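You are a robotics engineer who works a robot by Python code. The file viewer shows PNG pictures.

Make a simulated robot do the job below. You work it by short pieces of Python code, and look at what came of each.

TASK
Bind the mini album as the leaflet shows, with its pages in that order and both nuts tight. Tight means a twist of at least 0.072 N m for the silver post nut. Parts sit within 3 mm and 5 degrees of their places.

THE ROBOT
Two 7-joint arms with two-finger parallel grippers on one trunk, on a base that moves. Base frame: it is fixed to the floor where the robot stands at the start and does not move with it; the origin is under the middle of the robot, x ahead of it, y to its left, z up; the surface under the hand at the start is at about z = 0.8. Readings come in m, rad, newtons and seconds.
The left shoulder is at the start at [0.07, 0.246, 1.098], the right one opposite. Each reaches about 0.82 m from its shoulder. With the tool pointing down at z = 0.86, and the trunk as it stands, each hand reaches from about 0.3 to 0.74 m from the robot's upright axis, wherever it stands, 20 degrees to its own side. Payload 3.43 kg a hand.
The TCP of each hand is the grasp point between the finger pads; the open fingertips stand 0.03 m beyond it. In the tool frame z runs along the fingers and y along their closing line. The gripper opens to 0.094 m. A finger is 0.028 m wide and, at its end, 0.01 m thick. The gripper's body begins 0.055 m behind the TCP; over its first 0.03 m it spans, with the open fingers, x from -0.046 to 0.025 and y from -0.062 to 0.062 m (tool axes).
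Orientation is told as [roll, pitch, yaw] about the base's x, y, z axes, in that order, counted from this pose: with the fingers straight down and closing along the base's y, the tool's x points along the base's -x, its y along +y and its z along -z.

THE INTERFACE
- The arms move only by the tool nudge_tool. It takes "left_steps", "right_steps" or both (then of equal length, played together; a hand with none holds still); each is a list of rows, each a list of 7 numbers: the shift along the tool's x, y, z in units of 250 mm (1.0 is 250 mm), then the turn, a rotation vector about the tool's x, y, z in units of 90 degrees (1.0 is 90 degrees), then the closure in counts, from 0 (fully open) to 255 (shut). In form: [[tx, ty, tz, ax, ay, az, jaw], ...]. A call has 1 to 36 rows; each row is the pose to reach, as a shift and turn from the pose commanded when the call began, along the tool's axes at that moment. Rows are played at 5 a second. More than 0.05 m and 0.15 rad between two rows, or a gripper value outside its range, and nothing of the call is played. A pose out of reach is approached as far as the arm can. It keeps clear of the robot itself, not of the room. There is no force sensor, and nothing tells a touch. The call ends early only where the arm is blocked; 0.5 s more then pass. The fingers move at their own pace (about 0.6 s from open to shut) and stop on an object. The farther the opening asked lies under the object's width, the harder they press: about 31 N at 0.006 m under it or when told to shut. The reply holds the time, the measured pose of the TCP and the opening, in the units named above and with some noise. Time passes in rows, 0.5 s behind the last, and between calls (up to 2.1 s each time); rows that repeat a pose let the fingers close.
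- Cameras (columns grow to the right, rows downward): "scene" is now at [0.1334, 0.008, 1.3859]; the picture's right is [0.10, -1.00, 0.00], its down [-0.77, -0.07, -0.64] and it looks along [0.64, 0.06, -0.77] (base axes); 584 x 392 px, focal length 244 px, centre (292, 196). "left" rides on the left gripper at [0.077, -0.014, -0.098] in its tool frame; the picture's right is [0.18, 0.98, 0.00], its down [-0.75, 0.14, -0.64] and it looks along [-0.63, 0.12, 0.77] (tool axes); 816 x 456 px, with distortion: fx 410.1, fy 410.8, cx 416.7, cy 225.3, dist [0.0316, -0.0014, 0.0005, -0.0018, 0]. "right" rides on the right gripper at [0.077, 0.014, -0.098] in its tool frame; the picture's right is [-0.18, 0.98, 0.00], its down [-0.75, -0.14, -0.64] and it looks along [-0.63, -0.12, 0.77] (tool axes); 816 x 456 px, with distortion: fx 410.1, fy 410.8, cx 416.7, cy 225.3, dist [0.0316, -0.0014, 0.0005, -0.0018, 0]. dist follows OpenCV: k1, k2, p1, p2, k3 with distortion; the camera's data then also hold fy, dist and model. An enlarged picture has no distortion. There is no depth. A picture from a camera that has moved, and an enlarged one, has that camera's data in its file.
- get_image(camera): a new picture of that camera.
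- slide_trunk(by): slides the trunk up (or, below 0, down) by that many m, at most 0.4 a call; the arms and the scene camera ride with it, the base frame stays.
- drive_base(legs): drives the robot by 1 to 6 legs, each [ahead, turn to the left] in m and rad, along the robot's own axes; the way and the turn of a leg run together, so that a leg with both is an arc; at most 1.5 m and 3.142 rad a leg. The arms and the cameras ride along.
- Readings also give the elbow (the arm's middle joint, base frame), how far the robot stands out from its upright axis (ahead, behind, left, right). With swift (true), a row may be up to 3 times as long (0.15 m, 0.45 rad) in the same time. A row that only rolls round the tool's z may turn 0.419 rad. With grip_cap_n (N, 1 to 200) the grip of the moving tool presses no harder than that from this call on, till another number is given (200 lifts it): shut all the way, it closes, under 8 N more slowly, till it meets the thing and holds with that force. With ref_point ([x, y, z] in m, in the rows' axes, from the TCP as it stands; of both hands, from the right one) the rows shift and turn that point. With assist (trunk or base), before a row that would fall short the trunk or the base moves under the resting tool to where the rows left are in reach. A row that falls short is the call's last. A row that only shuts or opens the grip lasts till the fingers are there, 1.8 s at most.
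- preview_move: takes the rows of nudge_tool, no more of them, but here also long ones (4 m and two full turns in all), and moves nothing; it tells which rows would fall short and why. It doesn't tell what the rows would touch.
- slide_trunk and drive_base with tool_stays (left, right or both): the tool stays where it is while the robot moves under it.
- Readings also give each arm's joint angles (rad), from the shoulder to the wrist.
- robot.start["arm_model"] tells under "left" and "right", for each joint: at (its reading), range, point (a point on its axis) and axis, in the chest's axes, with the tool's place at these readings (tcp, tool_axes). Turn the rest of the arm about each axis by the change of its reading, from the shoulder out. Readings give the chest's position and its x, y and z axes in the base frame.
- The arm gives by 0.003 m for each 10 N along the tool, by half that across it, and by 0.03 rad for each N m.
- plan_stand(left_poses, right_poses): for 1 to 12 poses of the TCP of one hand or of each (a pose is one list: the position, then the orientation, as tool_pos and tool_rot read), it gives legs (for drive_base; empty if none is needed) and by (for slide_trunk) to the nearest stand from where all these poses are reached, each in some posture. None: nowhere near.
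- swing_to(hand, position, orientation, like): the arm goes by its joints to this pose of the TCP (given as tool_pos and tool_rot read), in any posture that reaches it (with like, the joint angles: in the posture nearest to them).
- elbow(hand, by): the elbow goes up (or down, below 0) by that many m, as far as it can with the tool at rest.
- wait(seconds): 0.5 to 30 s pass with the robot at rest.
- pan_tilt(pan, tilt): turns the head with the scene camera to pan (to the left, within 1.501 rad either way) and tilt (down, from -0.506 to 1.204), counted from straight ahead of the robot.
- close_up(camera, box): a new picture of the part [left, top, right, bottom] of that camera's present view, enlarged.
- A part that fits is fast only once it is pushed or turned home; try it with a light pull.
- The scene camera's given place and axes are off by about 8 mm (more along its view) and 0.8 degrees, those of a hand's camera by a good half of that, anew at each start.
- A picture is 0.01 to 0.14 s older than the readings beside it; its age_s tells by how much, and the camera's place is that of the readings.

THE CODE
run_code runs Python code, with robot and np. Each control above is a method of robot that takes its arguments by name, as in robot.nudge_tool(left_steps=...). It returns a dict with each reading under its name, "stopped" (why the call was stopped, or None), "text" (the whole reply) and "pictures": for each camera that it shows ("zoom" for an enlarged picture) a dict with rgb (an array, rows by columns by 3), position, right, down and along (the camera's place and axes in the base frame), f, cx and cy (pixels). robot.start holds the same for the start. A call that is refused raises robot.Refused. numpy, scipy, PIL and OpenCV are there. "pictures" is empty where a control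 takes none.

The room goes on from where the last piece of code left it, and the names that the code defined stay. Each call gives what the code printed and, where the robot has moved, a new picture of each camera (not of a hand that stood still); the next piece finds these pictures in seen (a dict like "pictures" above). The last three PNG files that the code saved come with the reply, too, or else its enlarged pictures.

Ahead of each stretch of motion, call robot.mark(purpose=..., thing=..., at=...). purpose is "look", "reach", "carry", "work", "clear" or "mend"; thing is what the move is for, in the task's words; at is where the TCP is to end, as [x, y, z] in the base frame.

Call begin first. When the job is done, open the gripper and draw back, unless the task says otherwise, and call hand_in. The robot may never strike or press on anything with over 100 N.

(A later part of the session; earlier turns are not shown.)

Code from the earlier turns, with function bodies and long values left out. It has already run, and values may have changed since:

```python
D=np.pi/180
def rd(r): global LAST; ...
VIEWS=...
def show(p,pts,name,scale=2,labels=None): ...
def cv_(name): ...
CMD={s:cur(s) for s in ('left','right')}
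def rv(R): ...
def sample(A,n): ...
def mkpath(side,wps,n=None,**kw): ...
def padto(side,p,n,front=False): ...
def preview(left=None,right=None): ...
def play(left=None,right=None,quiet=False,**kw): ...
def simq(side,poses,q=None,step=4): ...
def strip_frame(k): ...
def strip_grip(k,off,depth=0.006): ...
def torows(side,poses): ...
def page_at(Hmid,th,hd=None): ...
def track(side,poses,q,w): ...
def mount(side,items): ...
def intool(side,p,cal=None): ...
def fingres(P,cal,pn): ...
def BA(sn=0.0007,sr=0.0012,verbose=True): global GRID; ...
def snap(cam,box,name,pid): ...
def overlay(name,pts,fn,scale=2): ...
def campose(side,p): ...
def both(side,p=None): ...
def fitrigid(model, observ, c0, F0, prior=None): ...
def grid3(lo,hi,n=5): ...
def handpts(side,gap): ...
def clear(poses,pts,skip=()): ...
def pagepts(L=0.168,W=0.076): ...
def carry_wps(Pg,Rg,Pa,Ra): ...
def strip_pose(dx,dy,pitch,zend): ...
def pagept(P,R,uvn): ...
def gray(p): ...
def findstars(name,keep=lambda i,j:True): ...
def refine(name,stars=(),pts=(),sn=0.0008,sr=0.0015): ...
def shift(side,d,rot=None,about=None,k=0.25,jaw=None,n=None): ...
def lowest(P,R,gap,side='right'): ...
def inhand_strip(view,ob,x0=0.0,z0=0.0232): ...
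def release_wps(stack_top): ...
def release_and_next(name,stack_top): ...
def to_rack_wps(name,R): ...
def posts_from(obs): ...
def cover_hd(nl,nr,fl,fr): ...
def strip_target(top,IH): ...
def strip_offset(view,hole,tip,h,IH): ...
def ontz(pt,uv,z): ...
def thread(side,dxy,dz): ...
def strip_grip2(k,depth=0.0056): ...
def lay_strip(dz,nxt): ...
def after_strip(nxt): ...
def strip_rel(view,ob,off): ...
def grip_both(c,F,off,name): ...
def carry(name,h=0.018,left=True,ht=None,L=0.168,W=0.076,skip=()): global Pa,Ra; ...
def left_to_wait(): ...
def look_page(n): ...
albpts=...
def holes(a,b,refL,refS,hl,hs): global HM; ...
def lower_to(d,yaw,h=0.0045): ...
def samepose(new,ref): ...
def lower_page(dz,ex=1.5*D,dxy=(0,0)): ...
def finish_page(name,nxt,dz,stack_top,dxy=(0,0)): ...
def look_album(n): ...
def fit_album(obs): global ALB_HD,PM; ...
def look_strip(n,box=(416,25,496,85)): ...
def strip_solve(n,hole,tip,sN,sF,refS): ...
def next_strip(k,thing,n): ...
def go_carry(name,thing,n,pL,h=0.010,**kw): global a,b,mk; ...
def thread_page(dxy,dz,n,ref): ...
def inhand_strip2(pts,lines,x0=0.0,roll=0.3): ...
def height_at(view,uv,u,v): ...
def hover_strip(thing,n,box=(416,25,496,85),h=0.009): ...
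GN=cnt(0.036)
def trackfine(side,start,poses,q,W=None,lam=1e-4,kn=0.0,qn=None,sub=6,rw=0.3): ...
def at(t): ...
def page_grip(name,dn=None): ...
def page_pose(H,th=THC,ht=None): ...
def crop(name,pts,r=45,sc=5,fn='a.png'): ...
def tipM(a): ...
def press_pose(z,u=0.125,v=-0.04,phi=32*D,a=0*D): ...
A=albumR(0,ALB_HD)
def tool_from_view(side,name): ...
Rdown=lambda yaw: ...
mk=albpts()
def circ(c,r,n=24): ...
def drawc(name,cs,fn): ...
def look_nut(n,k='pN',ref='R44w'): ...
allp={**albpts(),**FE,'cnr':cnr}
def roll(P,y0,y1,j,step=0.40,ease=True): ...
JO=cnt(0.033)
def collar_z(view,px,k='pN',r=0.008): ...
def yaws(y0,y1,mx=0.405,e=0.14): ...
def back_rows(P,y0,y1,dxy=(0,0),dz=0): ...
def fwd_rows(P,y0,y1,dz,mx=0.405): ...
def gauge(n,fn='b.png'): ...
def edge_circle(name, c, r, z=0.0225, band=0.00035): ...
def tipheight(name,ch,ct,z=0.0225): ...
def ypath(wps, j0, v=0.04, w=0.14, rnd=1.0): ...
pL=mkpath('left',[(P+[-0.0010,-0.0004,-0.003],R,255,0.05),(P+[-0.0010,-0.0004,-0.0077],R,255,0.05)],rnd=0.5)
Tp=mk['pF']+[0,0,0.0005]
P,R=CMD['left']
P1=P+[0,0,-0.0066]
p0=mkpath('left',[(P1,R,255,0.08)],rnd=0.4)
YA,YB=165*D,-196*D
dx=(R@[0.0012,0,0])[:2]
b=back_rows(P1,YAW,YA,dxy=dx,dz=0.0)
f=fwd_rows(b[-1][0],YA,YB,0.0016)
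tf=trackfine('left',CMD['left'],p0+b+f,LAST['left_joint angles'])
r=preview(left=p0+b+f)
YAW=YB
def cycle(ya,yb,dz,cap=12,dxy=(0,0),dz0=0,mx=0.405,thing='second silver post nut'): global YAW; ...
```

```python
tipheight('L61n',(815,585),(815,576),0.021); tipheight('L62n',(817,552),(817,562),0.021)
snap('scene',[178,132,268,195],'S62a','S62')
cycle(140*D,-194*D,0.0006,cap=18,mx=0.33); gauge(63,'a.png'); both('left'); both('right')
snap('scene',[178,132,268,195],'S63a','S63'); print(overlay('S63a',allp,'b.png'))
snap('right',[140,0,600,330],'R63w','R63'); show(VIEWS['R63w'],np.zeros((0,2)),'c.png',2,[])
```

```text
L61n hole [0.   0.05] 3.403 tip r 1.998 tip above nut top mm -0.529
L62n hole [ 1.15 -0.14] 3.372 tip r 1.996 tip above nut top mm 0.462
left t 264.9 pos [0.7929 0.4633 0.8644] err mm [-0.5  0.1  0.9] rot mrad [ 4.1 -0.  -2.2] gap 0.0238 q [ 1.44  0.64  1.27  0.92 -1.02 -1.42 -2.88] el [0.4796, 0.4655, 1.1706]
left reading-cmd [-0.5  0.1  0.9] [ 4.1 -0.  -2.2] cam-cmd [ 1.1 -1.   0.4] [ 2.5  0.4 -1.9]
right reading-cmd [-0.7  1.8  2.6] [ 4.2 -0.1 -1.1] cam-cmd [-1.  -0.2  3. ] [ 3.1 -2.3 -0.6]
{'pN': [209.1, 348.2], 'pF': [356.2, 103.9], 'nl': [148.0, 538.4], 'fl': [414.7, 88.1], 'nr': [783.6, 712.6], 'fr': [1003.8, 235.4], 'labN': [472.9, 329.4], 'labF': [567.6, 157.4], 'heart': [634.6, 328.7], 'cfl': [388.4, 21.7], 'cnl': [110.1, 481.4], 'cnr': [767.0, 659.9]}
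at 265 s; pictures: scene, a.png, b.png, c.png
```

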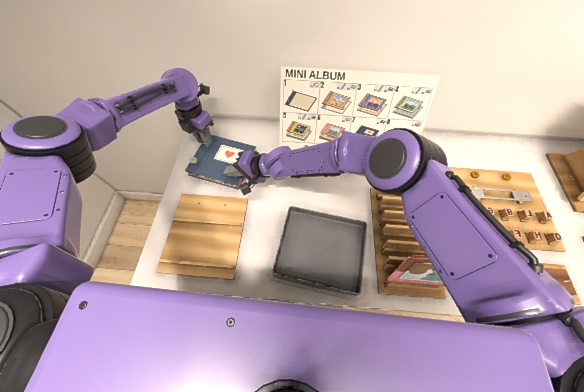

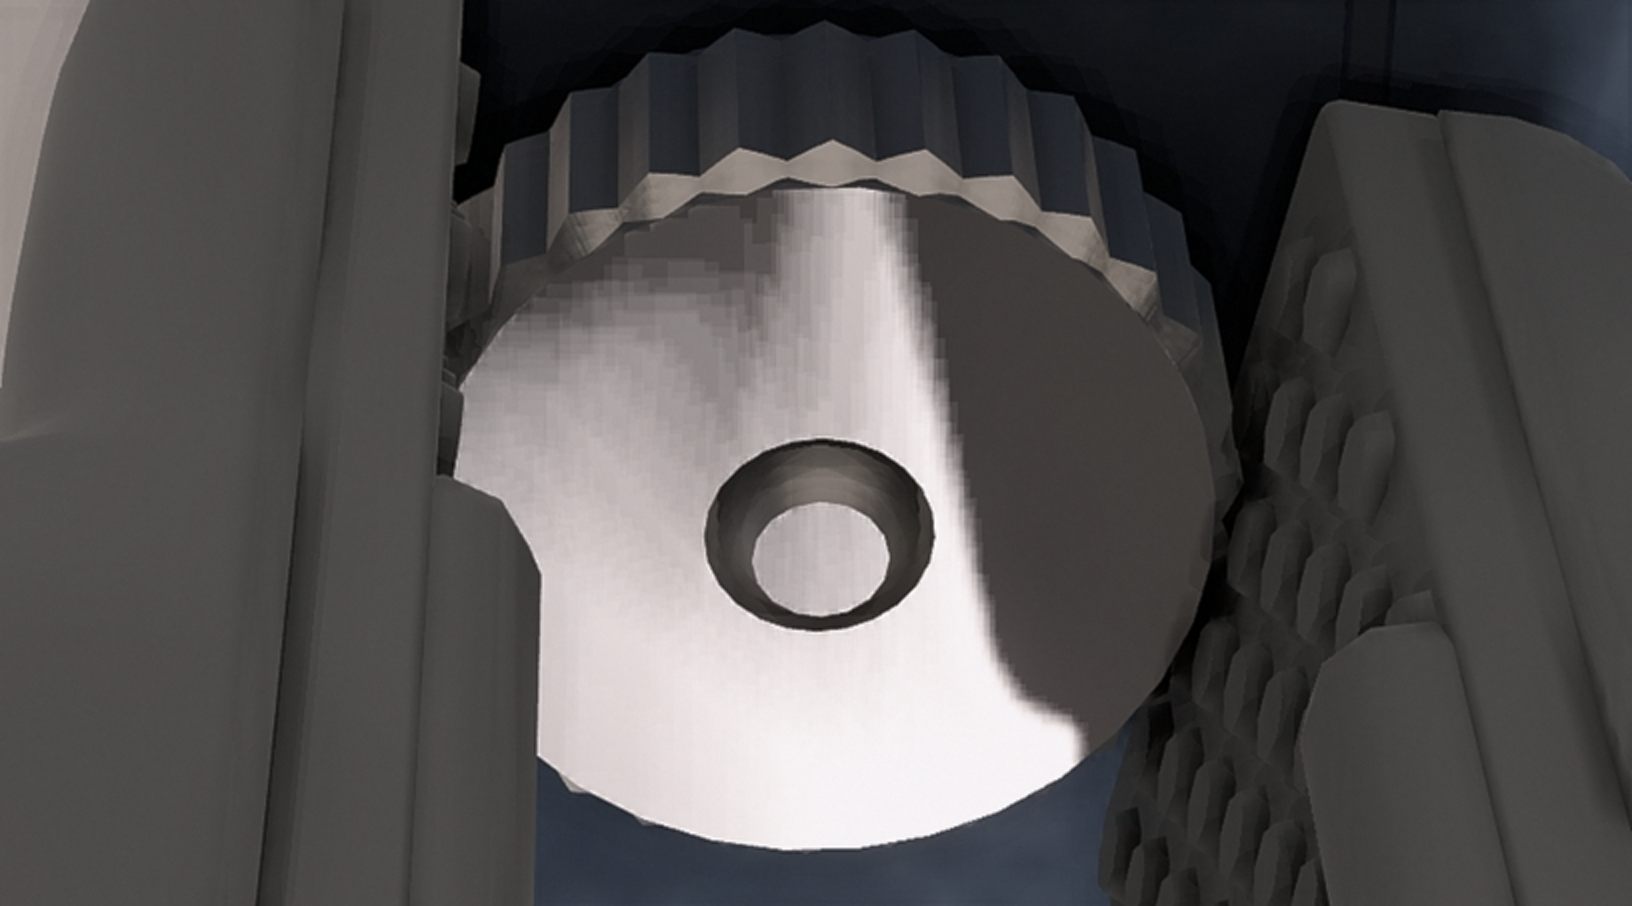

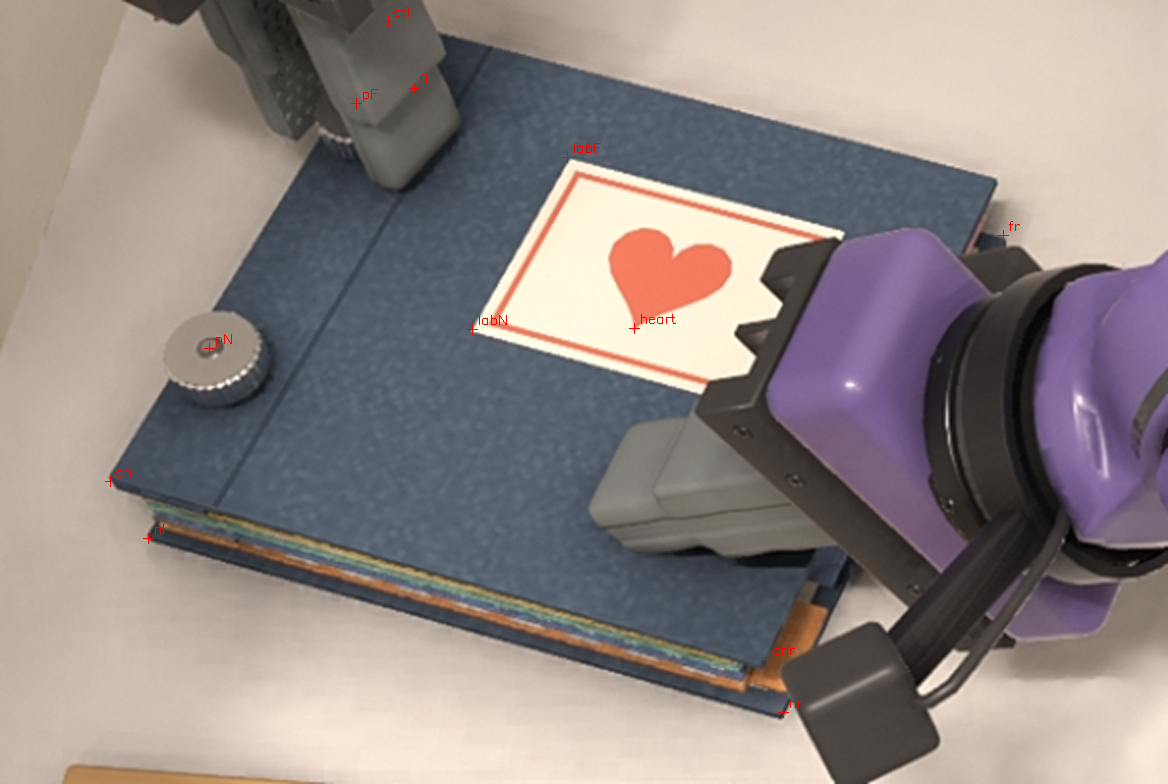

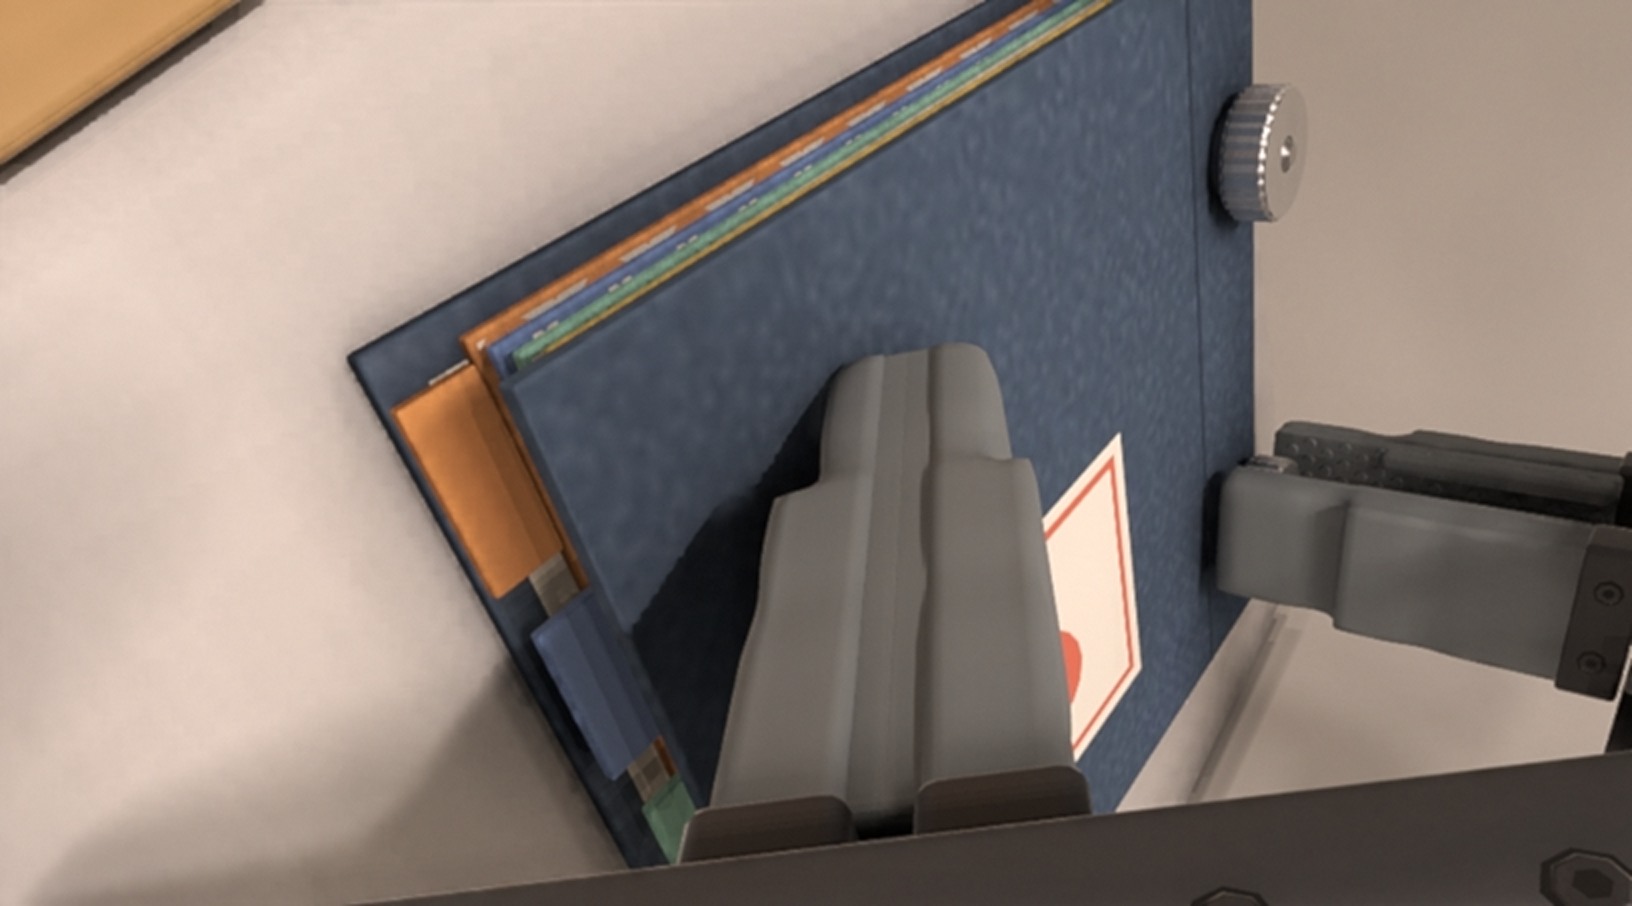

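```python
tipheight('L63n',(820,534.5),(821,559.5),0.0225)
P,R=CMD['left']
b=back_rows(P,YAW,-116*D); f=fwd_rows(P,-116*D,-194*D,0.0,mx=0.2)
robot.mark(purpose='work',thing='second silver post nut',at=[float(x) for x in P])
play(left=b); YAW=-116*D; gauge(64,'a.png'); snap('right',[505,160,565,210],'R64f','R64'); show(VIEWS['R64f'],np.zeros((0,2)),'c.png',1,[])
play(left=f,grip_cap_n=18); YAW=-194*D; gauge(65,'b.png'); both('left')
```

```text
L63n hole [0.8  0.07] 3.406 tip r 2.029 tip above nut top mm 1.226
left t 267.0 pos [0.7935 0.462  0.8634] err mm [ 0.1 -1.2 -0.1] rot mrad [ 2.7 -3.6 -0.4] gap 0.0327 q [ 1.5   0.62  1.12  0.92 -0.93 -1.35 -1.56] el [0.4841, 0.4584, 1.1864]
left t 269.6 pos [0.7948 0.463  0.8625] err mm [ 1.4 -0.2 -1. ] rot mrad [-4.6 -6.1  2.7] gap 0.0235 q [ 1.44  0.64  1.25  0.91 -1.   -1.41 -2.89] el [0.4813, 0.4638, 1.1694]
left reading-cmd [ 1.4 -0.2 -1. ] [-4.6 -6.1  2.7] cam-cmd [ 0.3 -0.7  0.3] [-4.2 -4.7  2.6]
at 270 s; pictures: scene, a.png, c.png, b.png
```

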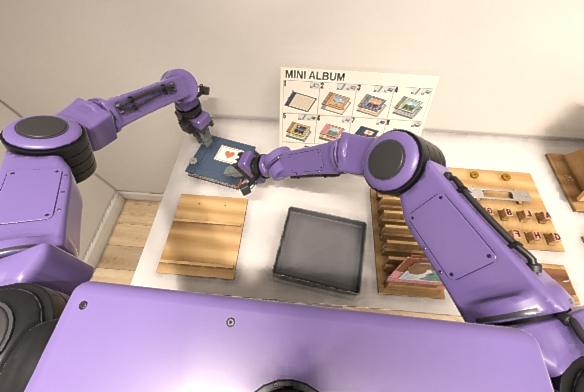

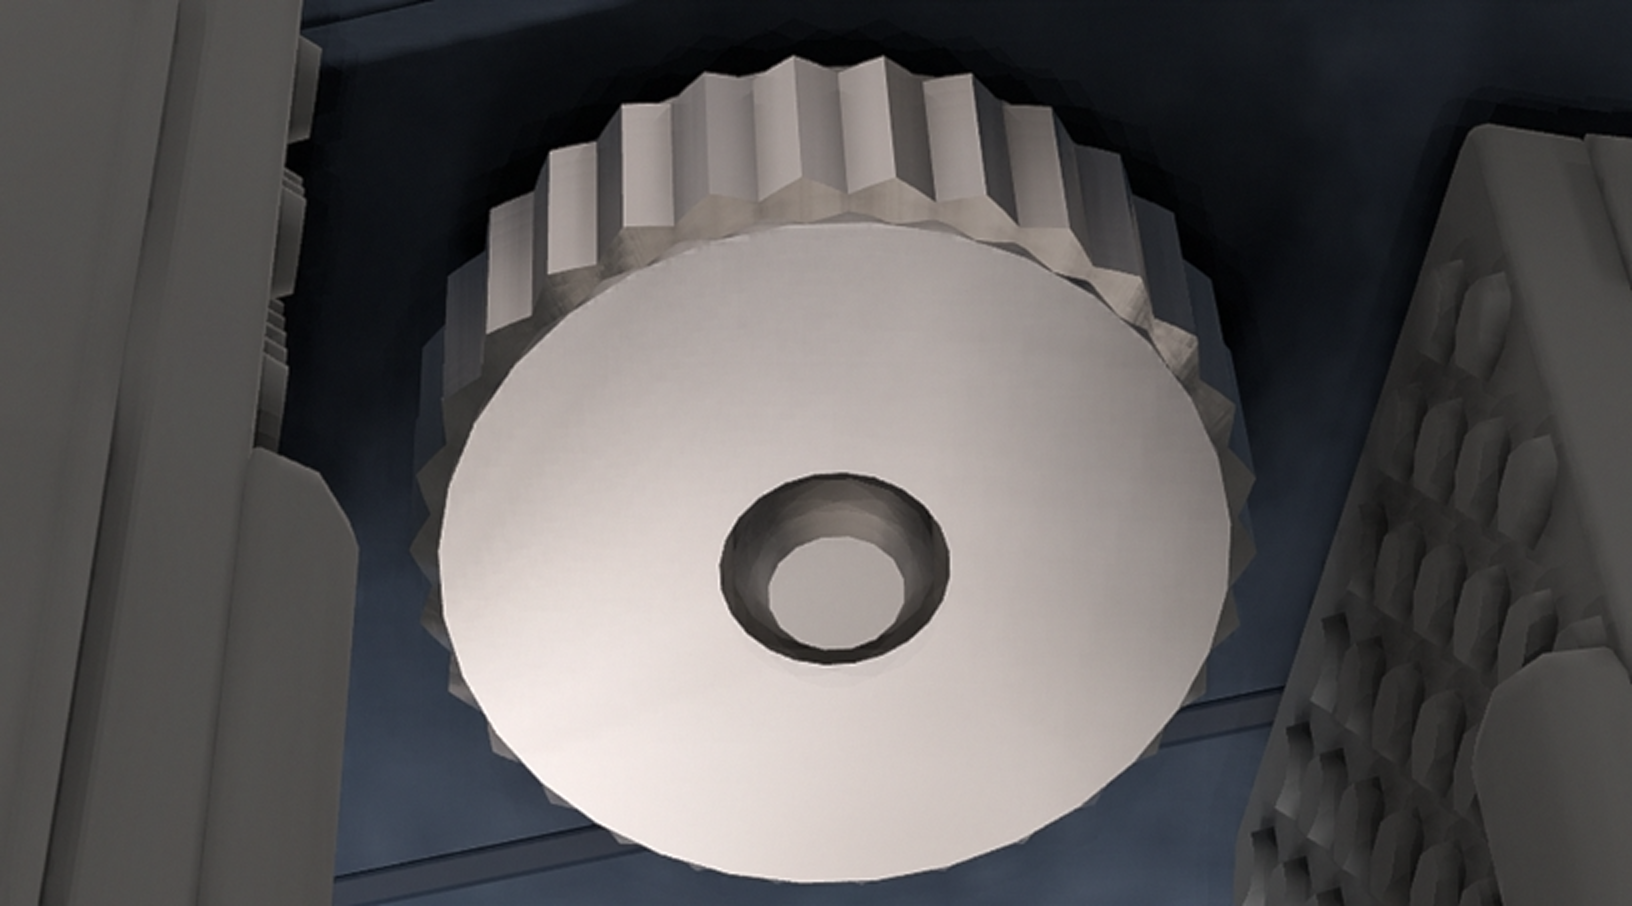

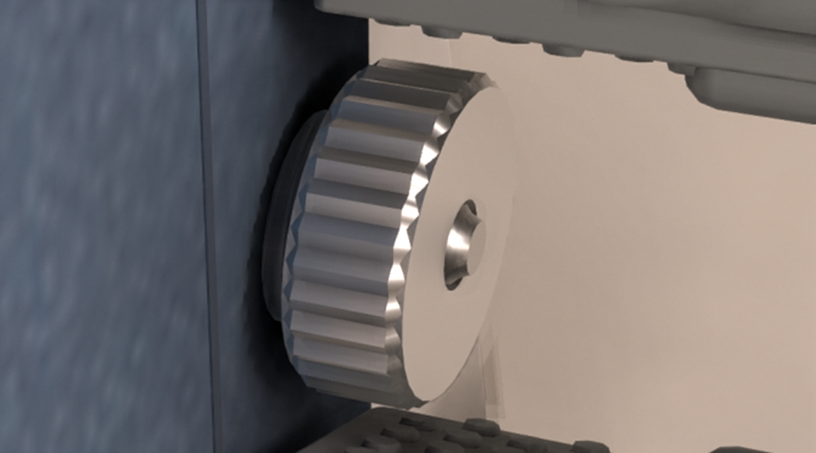

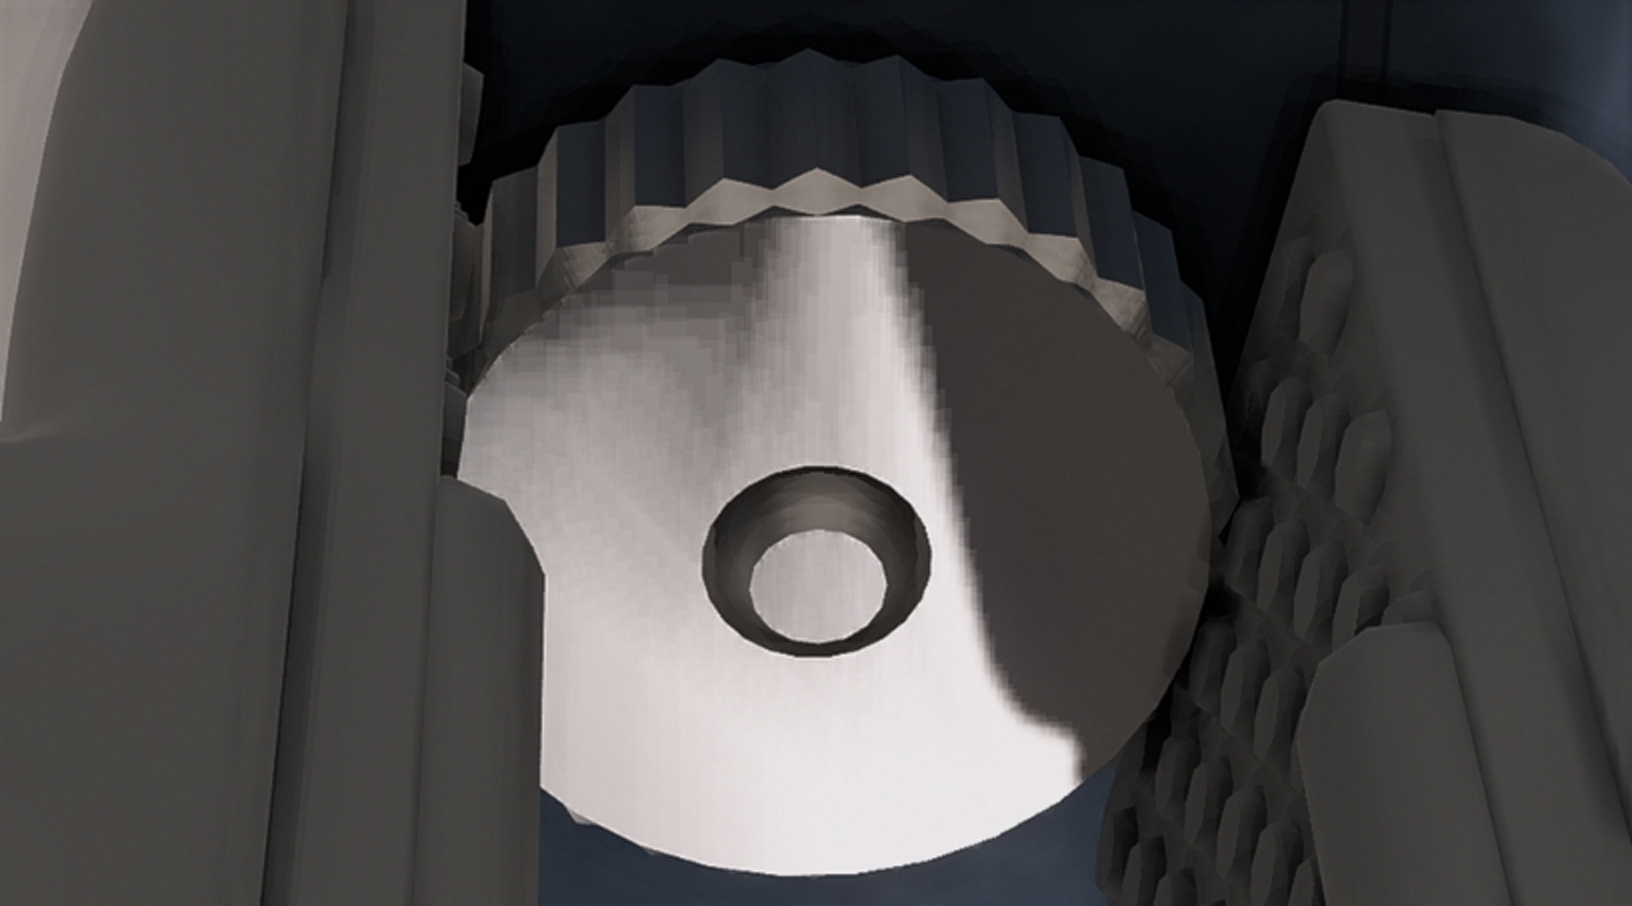

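```python
tipheight('L64n',(835,568.5),(836,593),0.0215); tipheight('L65n',(816,561),(818,586),0.0215)
P,R=CMD['left']; Pn_=np.array([0.7102,0.4654,0.8640]); YC=-104*D
pL=[(P,R,JO)]+ypath([(P+[0,0,0.022],YAW+14*D,GN,0.35),(Pn_+[0,0,0.022],YC-12*D,GN),(Pn_,YC,JO,0.25)],JO,rnd=0.8)
for p,_,j in pL: print(np.round(p,4),round(j))
r=preview(left=pL); assert 'every row' in r['text']
robot.mark(purpose='reach',thing='first silver post nut',at=[float(x) for x in Pn_])
play(left=pL); YAW=YC; both('left'); gauge(66,'a.png')
snap('right',[500,25,565,90],'R66n','R66'); show(VIEWS['R66n'],np.zeros((0,2)),'b.png',1,[])
```

```text
L64n hole [0.36 0.59] 3.402 tip r 2.023 tip above nut top mm 1.215
L65n hole [0.51 0.01] 3.391 tip r 2.021 tip above nut top mm 1.238
[0.7934 0.4632 0.8635] 165
[0.7934 0.4632 0.8663] 164
[0.7934 0.4632 0.8778] 160
[0.7896 0.4633 0.8853] 157
[0.7797 0.4636 0.8856] 157
[0.7696 0.4638 0.8856] 157
[0.7595 0.4641 0.8857] 157
[0.7495 0.4644 0.8858] 157
[0.7394 0.4646 0.8858] 157
[0.7293 0.4649 0.8859] 157
[0.7193 0.4652 0.8859] 157
[0.711  0.4654 0.8843] 158
[0.7102 0.4654 0.8754] 161
[0.7102 0.4654 0.8662] 165
[0.7102 0.4654 0.864 ] 165
preview 15 rows: every row is in reach
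left t 273.3 pos [0.7098 0.4646 0.8636] err mm [-0.4 -0.8 -0.4] rot mrad [ 0.5 -2.2  0.1] gap 0.0332 q [ 1.66  0.92  0.98  1.42 -1.08 -1.25 -1.19] el [0.4199, 0.5167, 1.2116]
left reading-cmd [-0.4 -0.8 -0.4] [ 0.5 -2.2  0.1] cam-cmd [ 1.8 -1.3  0.7] [-1.5 -2.7  1.4]
at 273 s; pictures: scene, left, a.png, b.png
```

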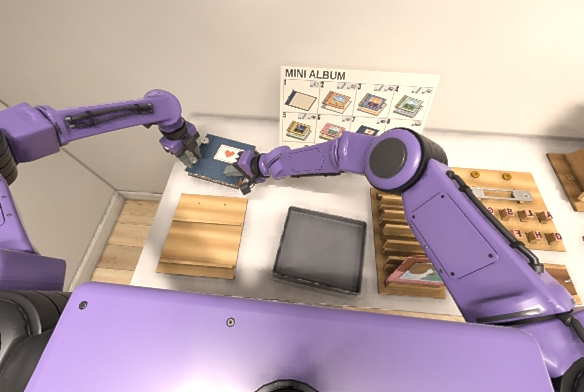

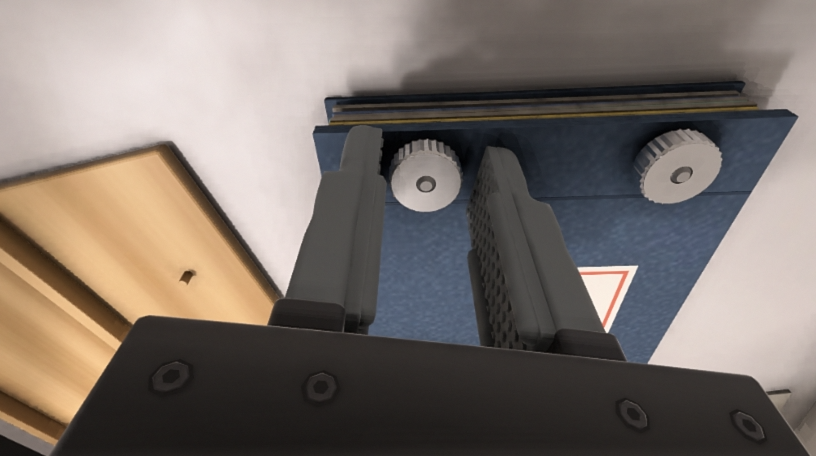

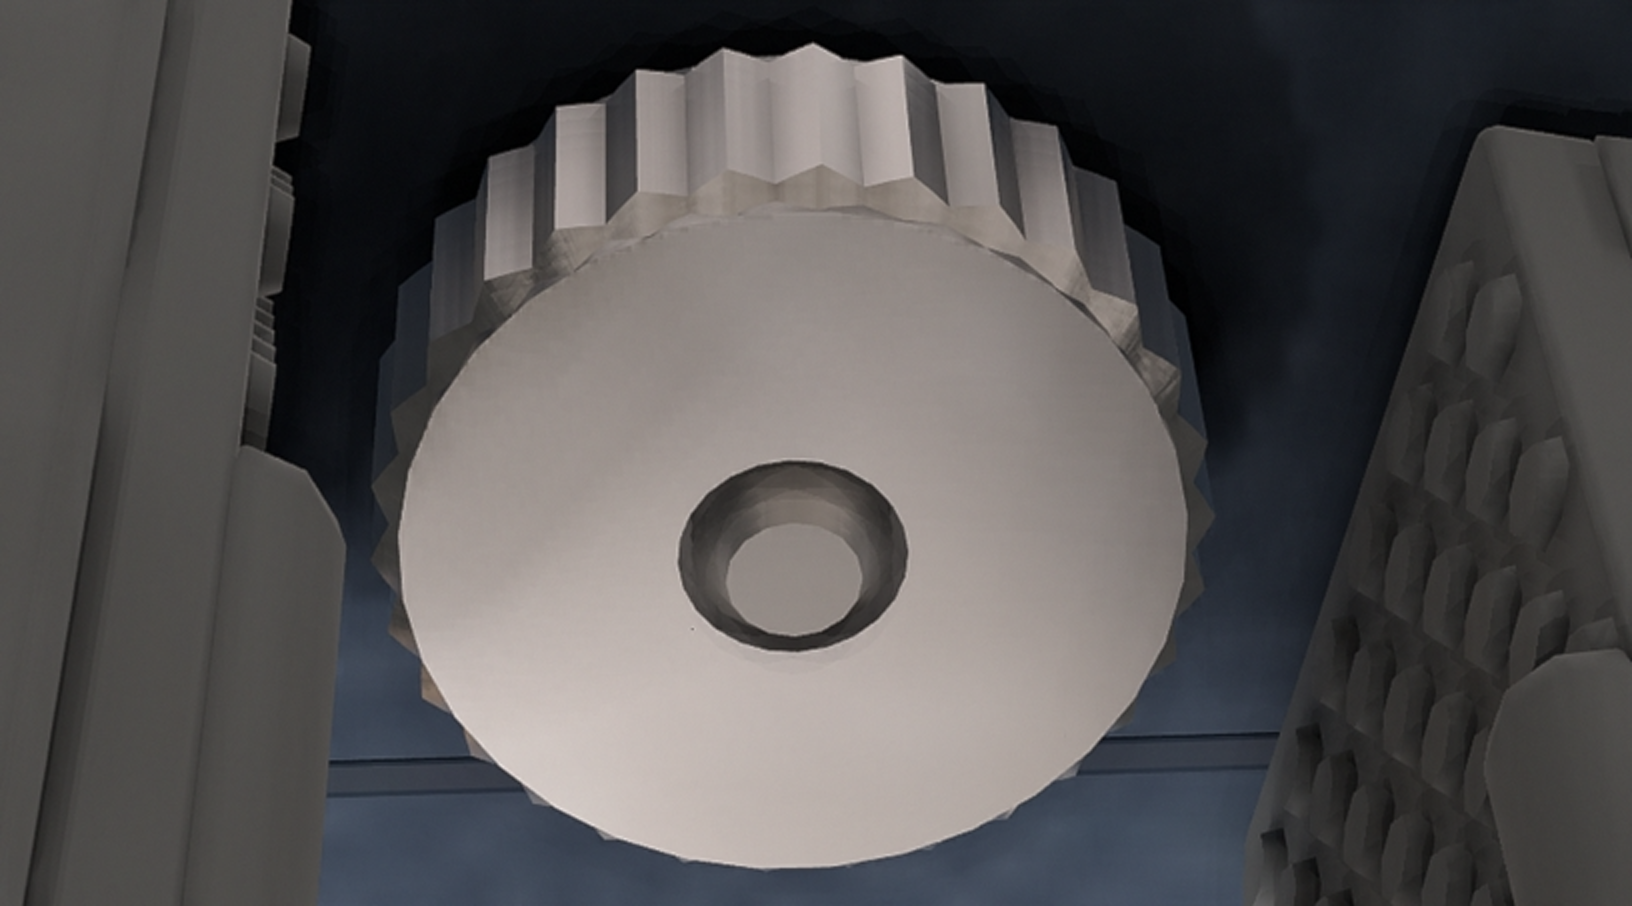

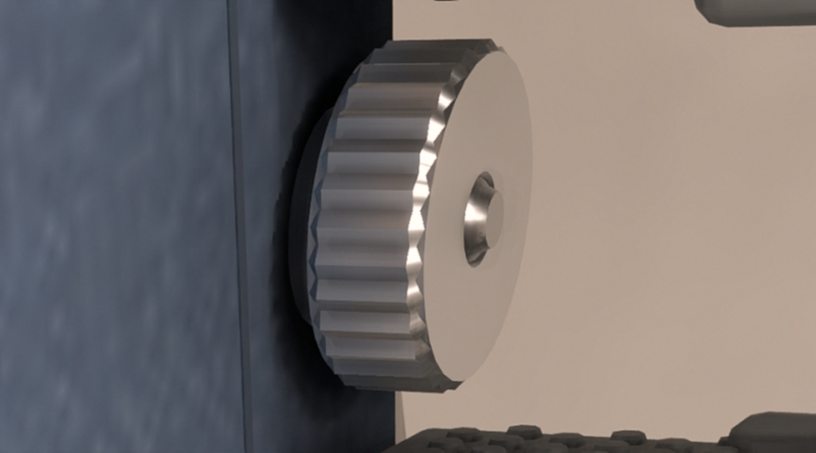

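```python
tipheight('L66n',(793,556),(794,579),0.0215)
P,R=CMD['left']; f=fwd_rows(P,YAW,-196*D,0.0,mx=0.2)
r=preview(left=f); assert 'every row' in r['text']
robot.mark(purpose='work',thing='first silver post nut',at=[float(x) for x in P])
play(left=f,grip_cap_n=18); YAW=-196*D; gauge(67,'a.png'); both('left')
snap('right',[140,0,600,330],'R67w','R67'); show(VIEWS['R67w'],np.zeros((0,2)),'c.png',2,[])
```

```text
L66n hole [ 0.59 -0.72] 3.381 tip r 2.009 tip above nut top mm 1.177
preview 10 rows: every row is in reach
left t 276.3 pos [0.7095 0.4649 0.8646] err mm [-0.7 -0.5  0.6] rot mrad [-1.1 -3.8  0.7] gap 0.0234 q [ 1.55  0.97  1.15  1.43 -1.14 -1.34 -2.75] el [0.4129, 0.5206, 1.1902]
left reading-cmd [-0.7 -0.5  0.6] [-1.1 -3.8  0.7] cam-cmd [-0.4  1.3  0.1] [-0.5 -1.5  2. ]
at 276 s; pictures: scene, left, a.png, c.png
```

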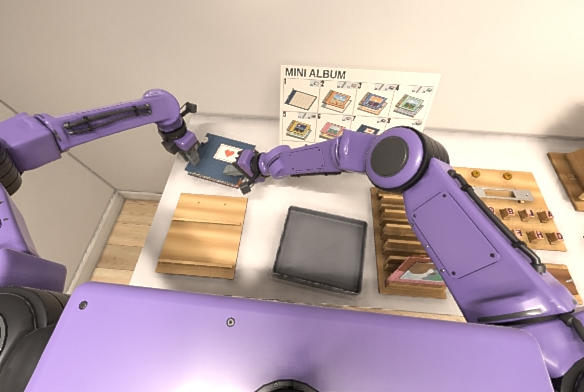

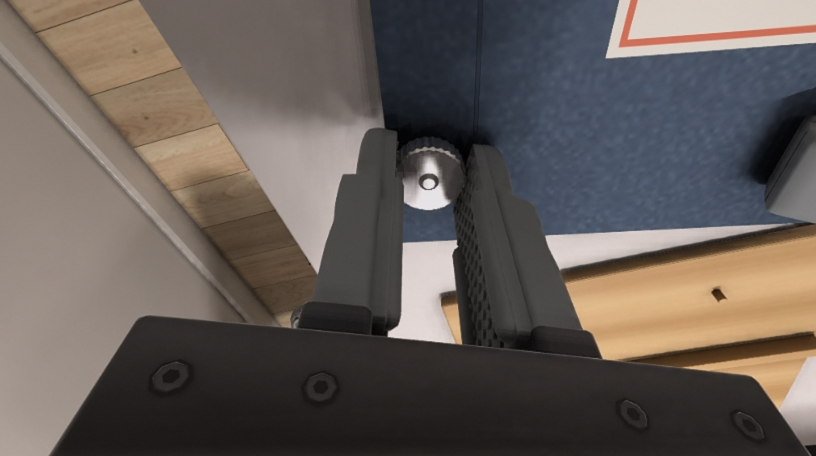

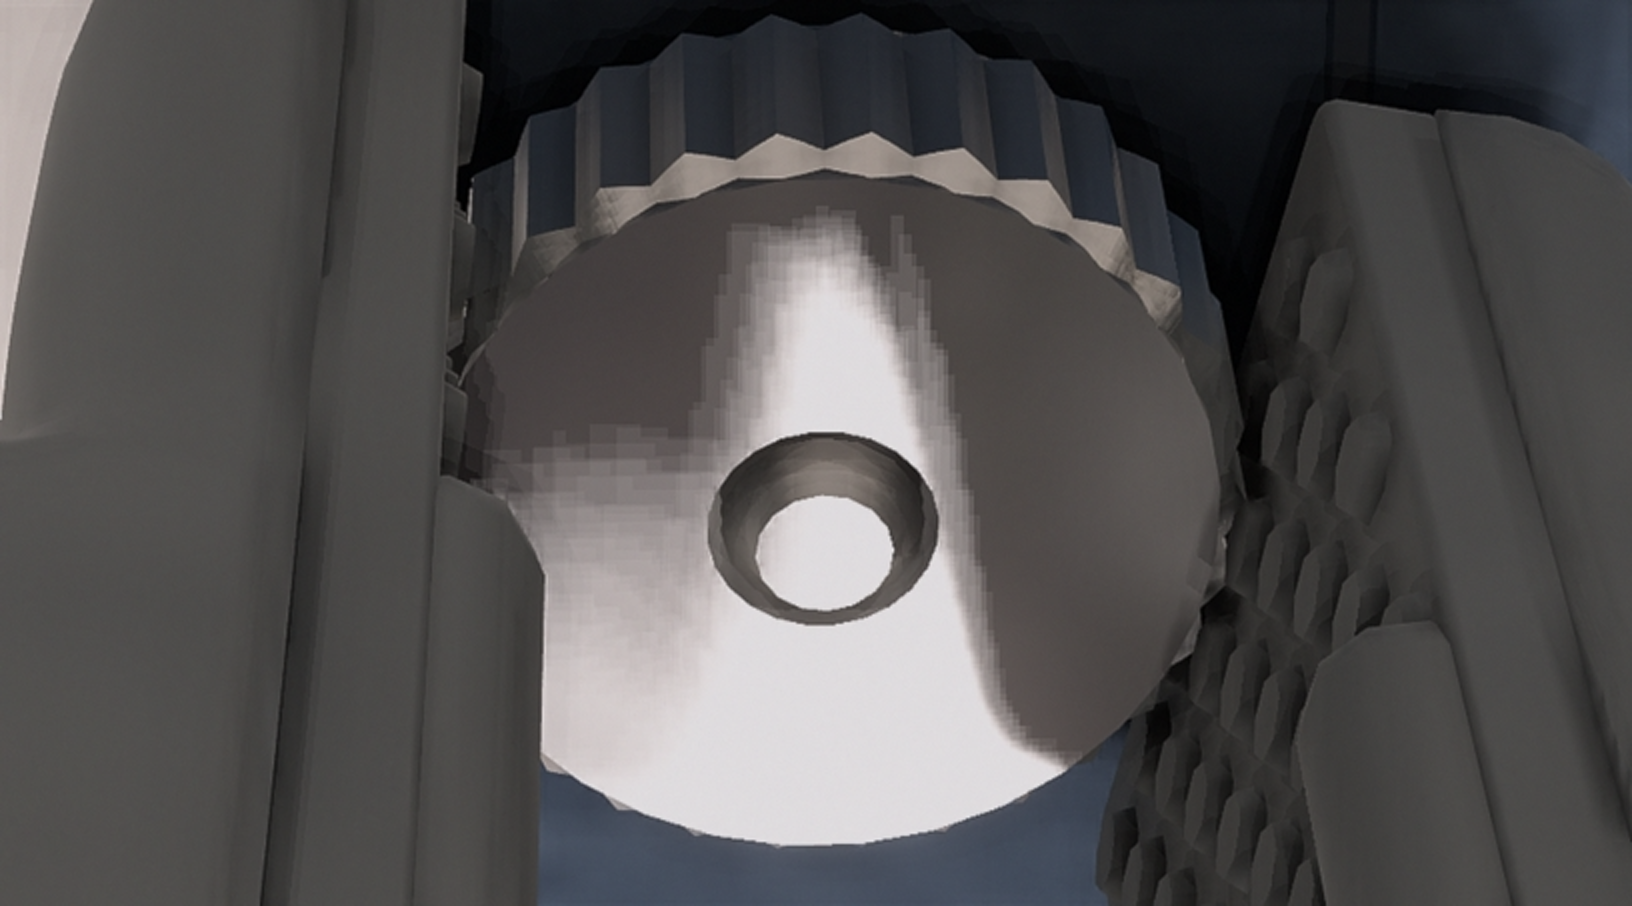

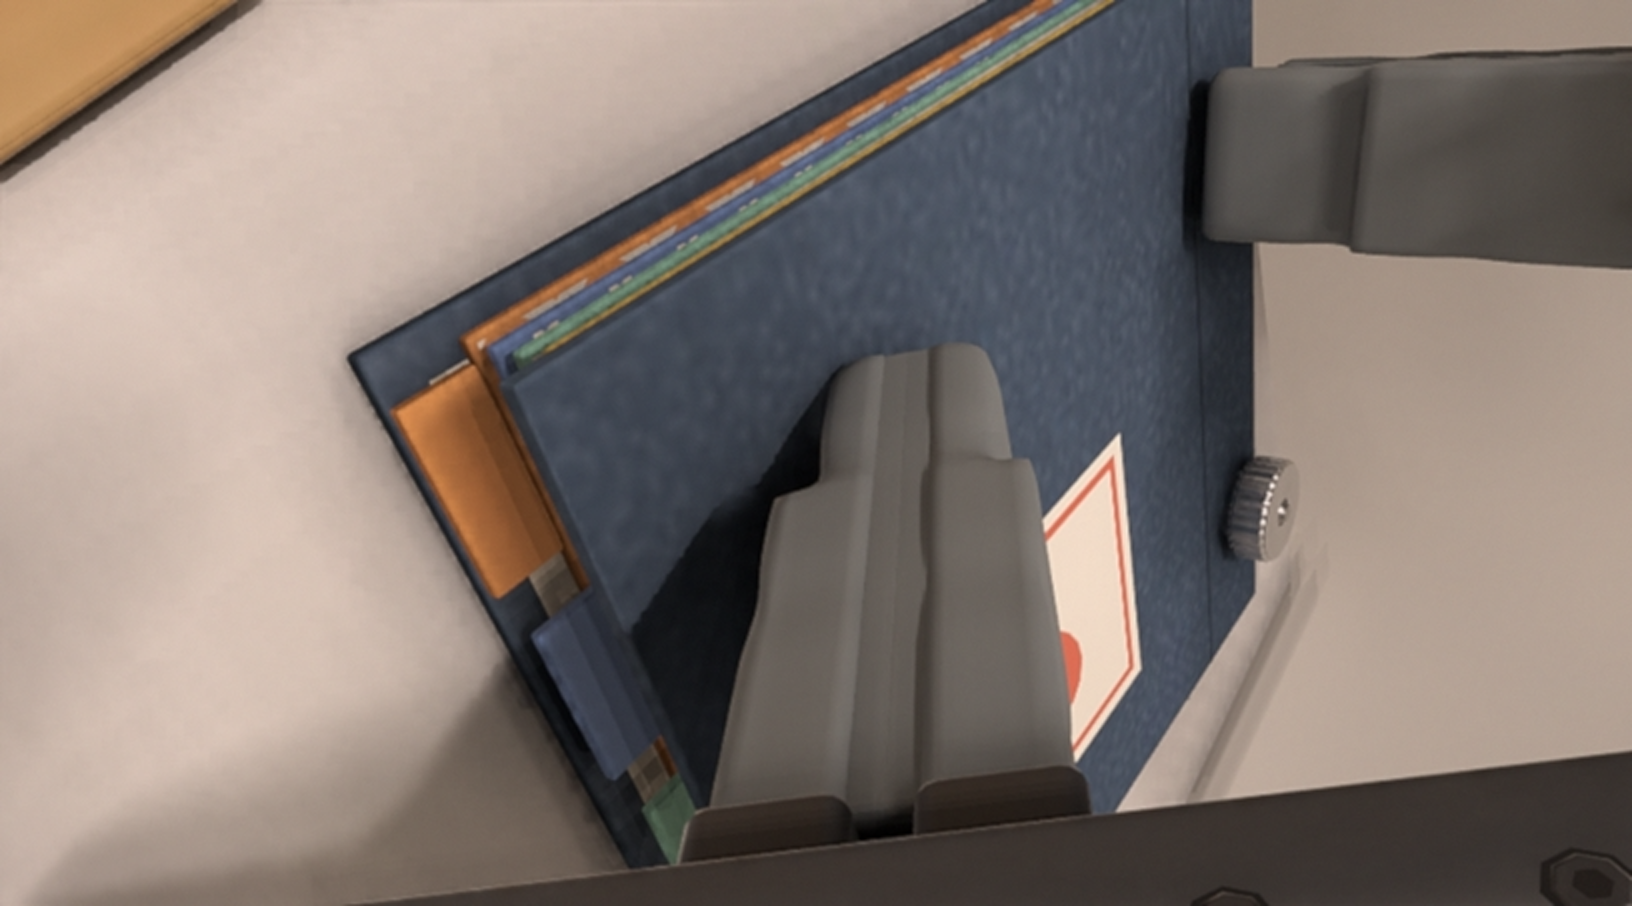

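```python
tipheight('L67n',(823,528.5),(825,553),0.0225)
snap('scene',[178,132,268,195],'S67a','S67'); mk=albpts(); print(overlay('S67a',{k:mk[k] for k in ('nl','nr','fr','pF')},'a.png'))
snap('right',[190,100,330,240],'R67c','R67'); show(VIEWS['R67c'],np.zeros((0,2)),'b.png',2,[])
```

```text
L67n hole [1.05 0.13] 3.42 tip r 2.039 tip above nut top mm 1.246
{'nl': [141.4, 530.4], 'nr': [780.1, 705.1], 'fr': [1001.5, 226.3], 'pF': [350.7, 93.9]}
at 276 s; pictures: a.png, b.png
```

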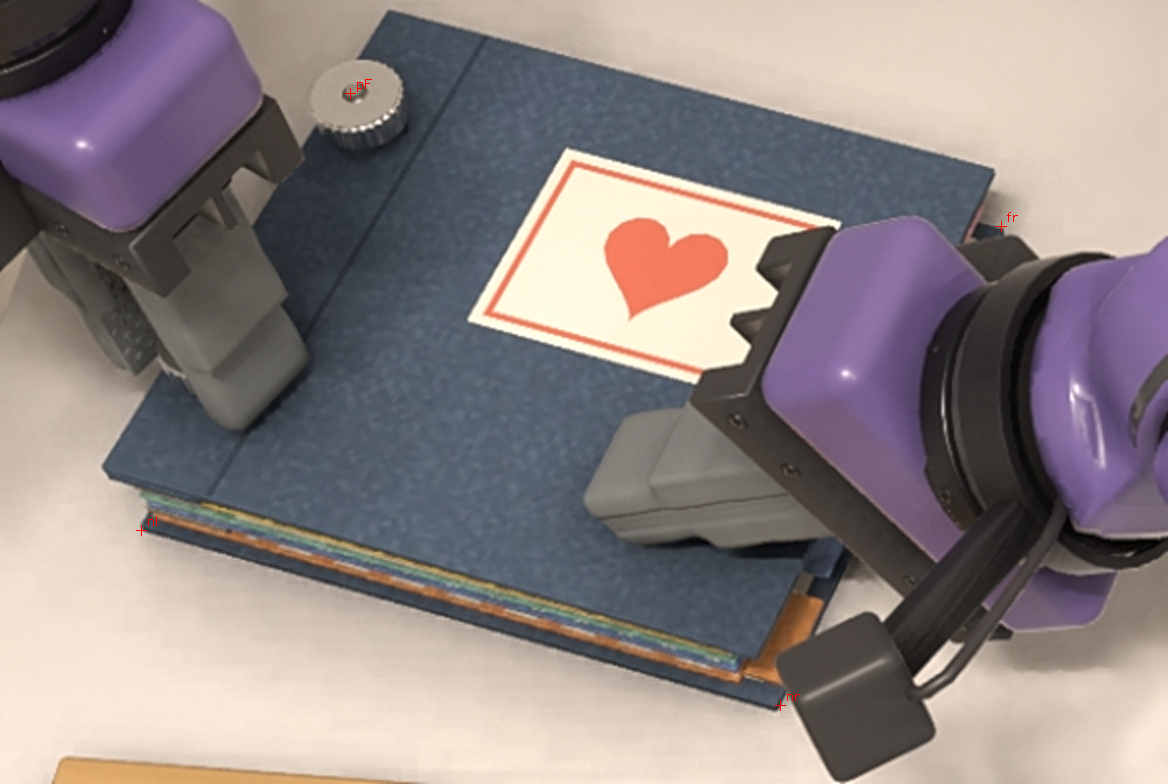

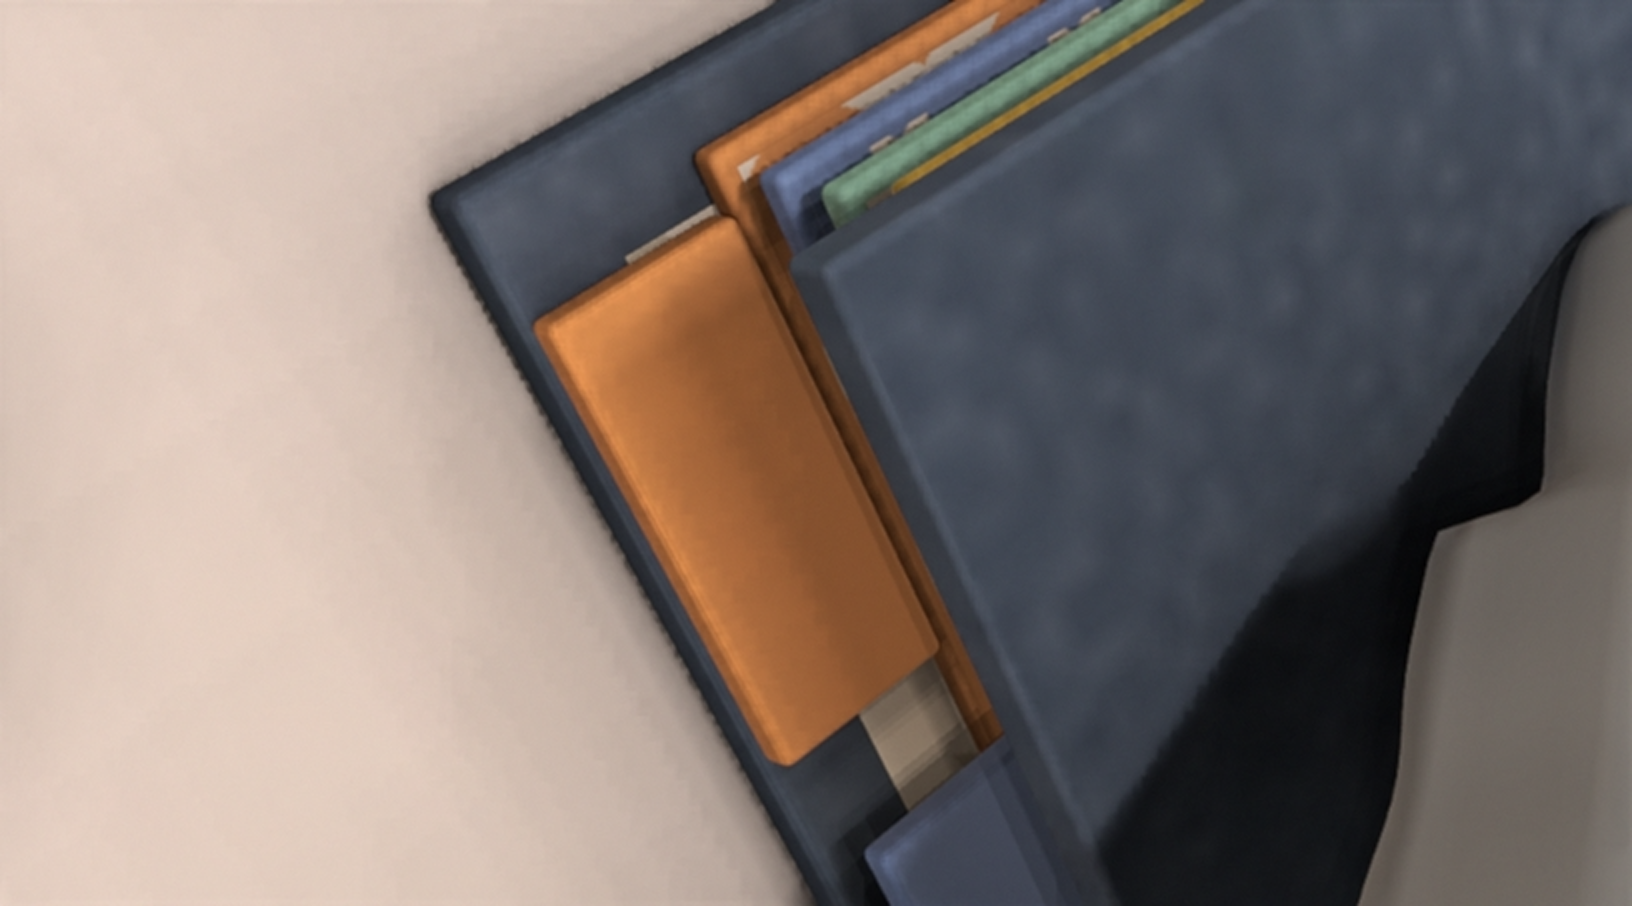

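```python
ps=cv_('S67a')
B={k:ontz(ps,uv,0.8037) for k,uv in {'nl':(142,528),'nr':(778,706),'fr':(1003,229)}.items()}
Cv={k:ontz(ps,uv,0.8306) for k,uv in {'nl':(103,467),'fl':(389,10),'fr':(995,168),'nr':(756,653)}.items()}
B['fl']=B['nl']+B['fr']-B['nr']
for k in Cv: print(k,np.round((Cv[k]-B[k])[:2]*1e3,1))
print('centre',np.round((np.mean(list(Cv.values()),0)-np.mean(list(B.values()),0))[:2]*1e3,1))
ang=lambda a,b:np.degrees(np.arctan2((a-b)[1],(a-b)[0]))
print('yaw',ang(Cv['nr'],Cv['nl'])-ang(B['nr'],B['nl']),ang(Cv['fr'],Cv['nr'])-ang(B['fr'],B['nr']))
samepose('R67c','R56w'); pr=cv_('R67c')
nb=ontz(pr,(452,203),0.8037)
for k,uv,z in [('orange',(706,160),0.8057),('blue',(775,178),0.8106),('green',(835,190),0.8155),('cover',(826,268),0.8306)]:
    print(k,np.round((ontz(pr,uv,z)-nb)@A*1e3,1))
```

```text
nl [1.  0.4]
fl [ 1.3 -0.7]
fr [-0.3 -1.3]
nr [-0.3  0.3]
centre [ 0.4 -0.3]
yaw -0.4040814049483288 -0.5683428644295212
orange [-11.    3.3   2. ]
blue [-11.1   3.7   6.9]
green [-10.8   3.5  11.8]
cover [ 0.1 -0.5 26.9]
at 276 s; pictures: none, as the robot has not moved
```

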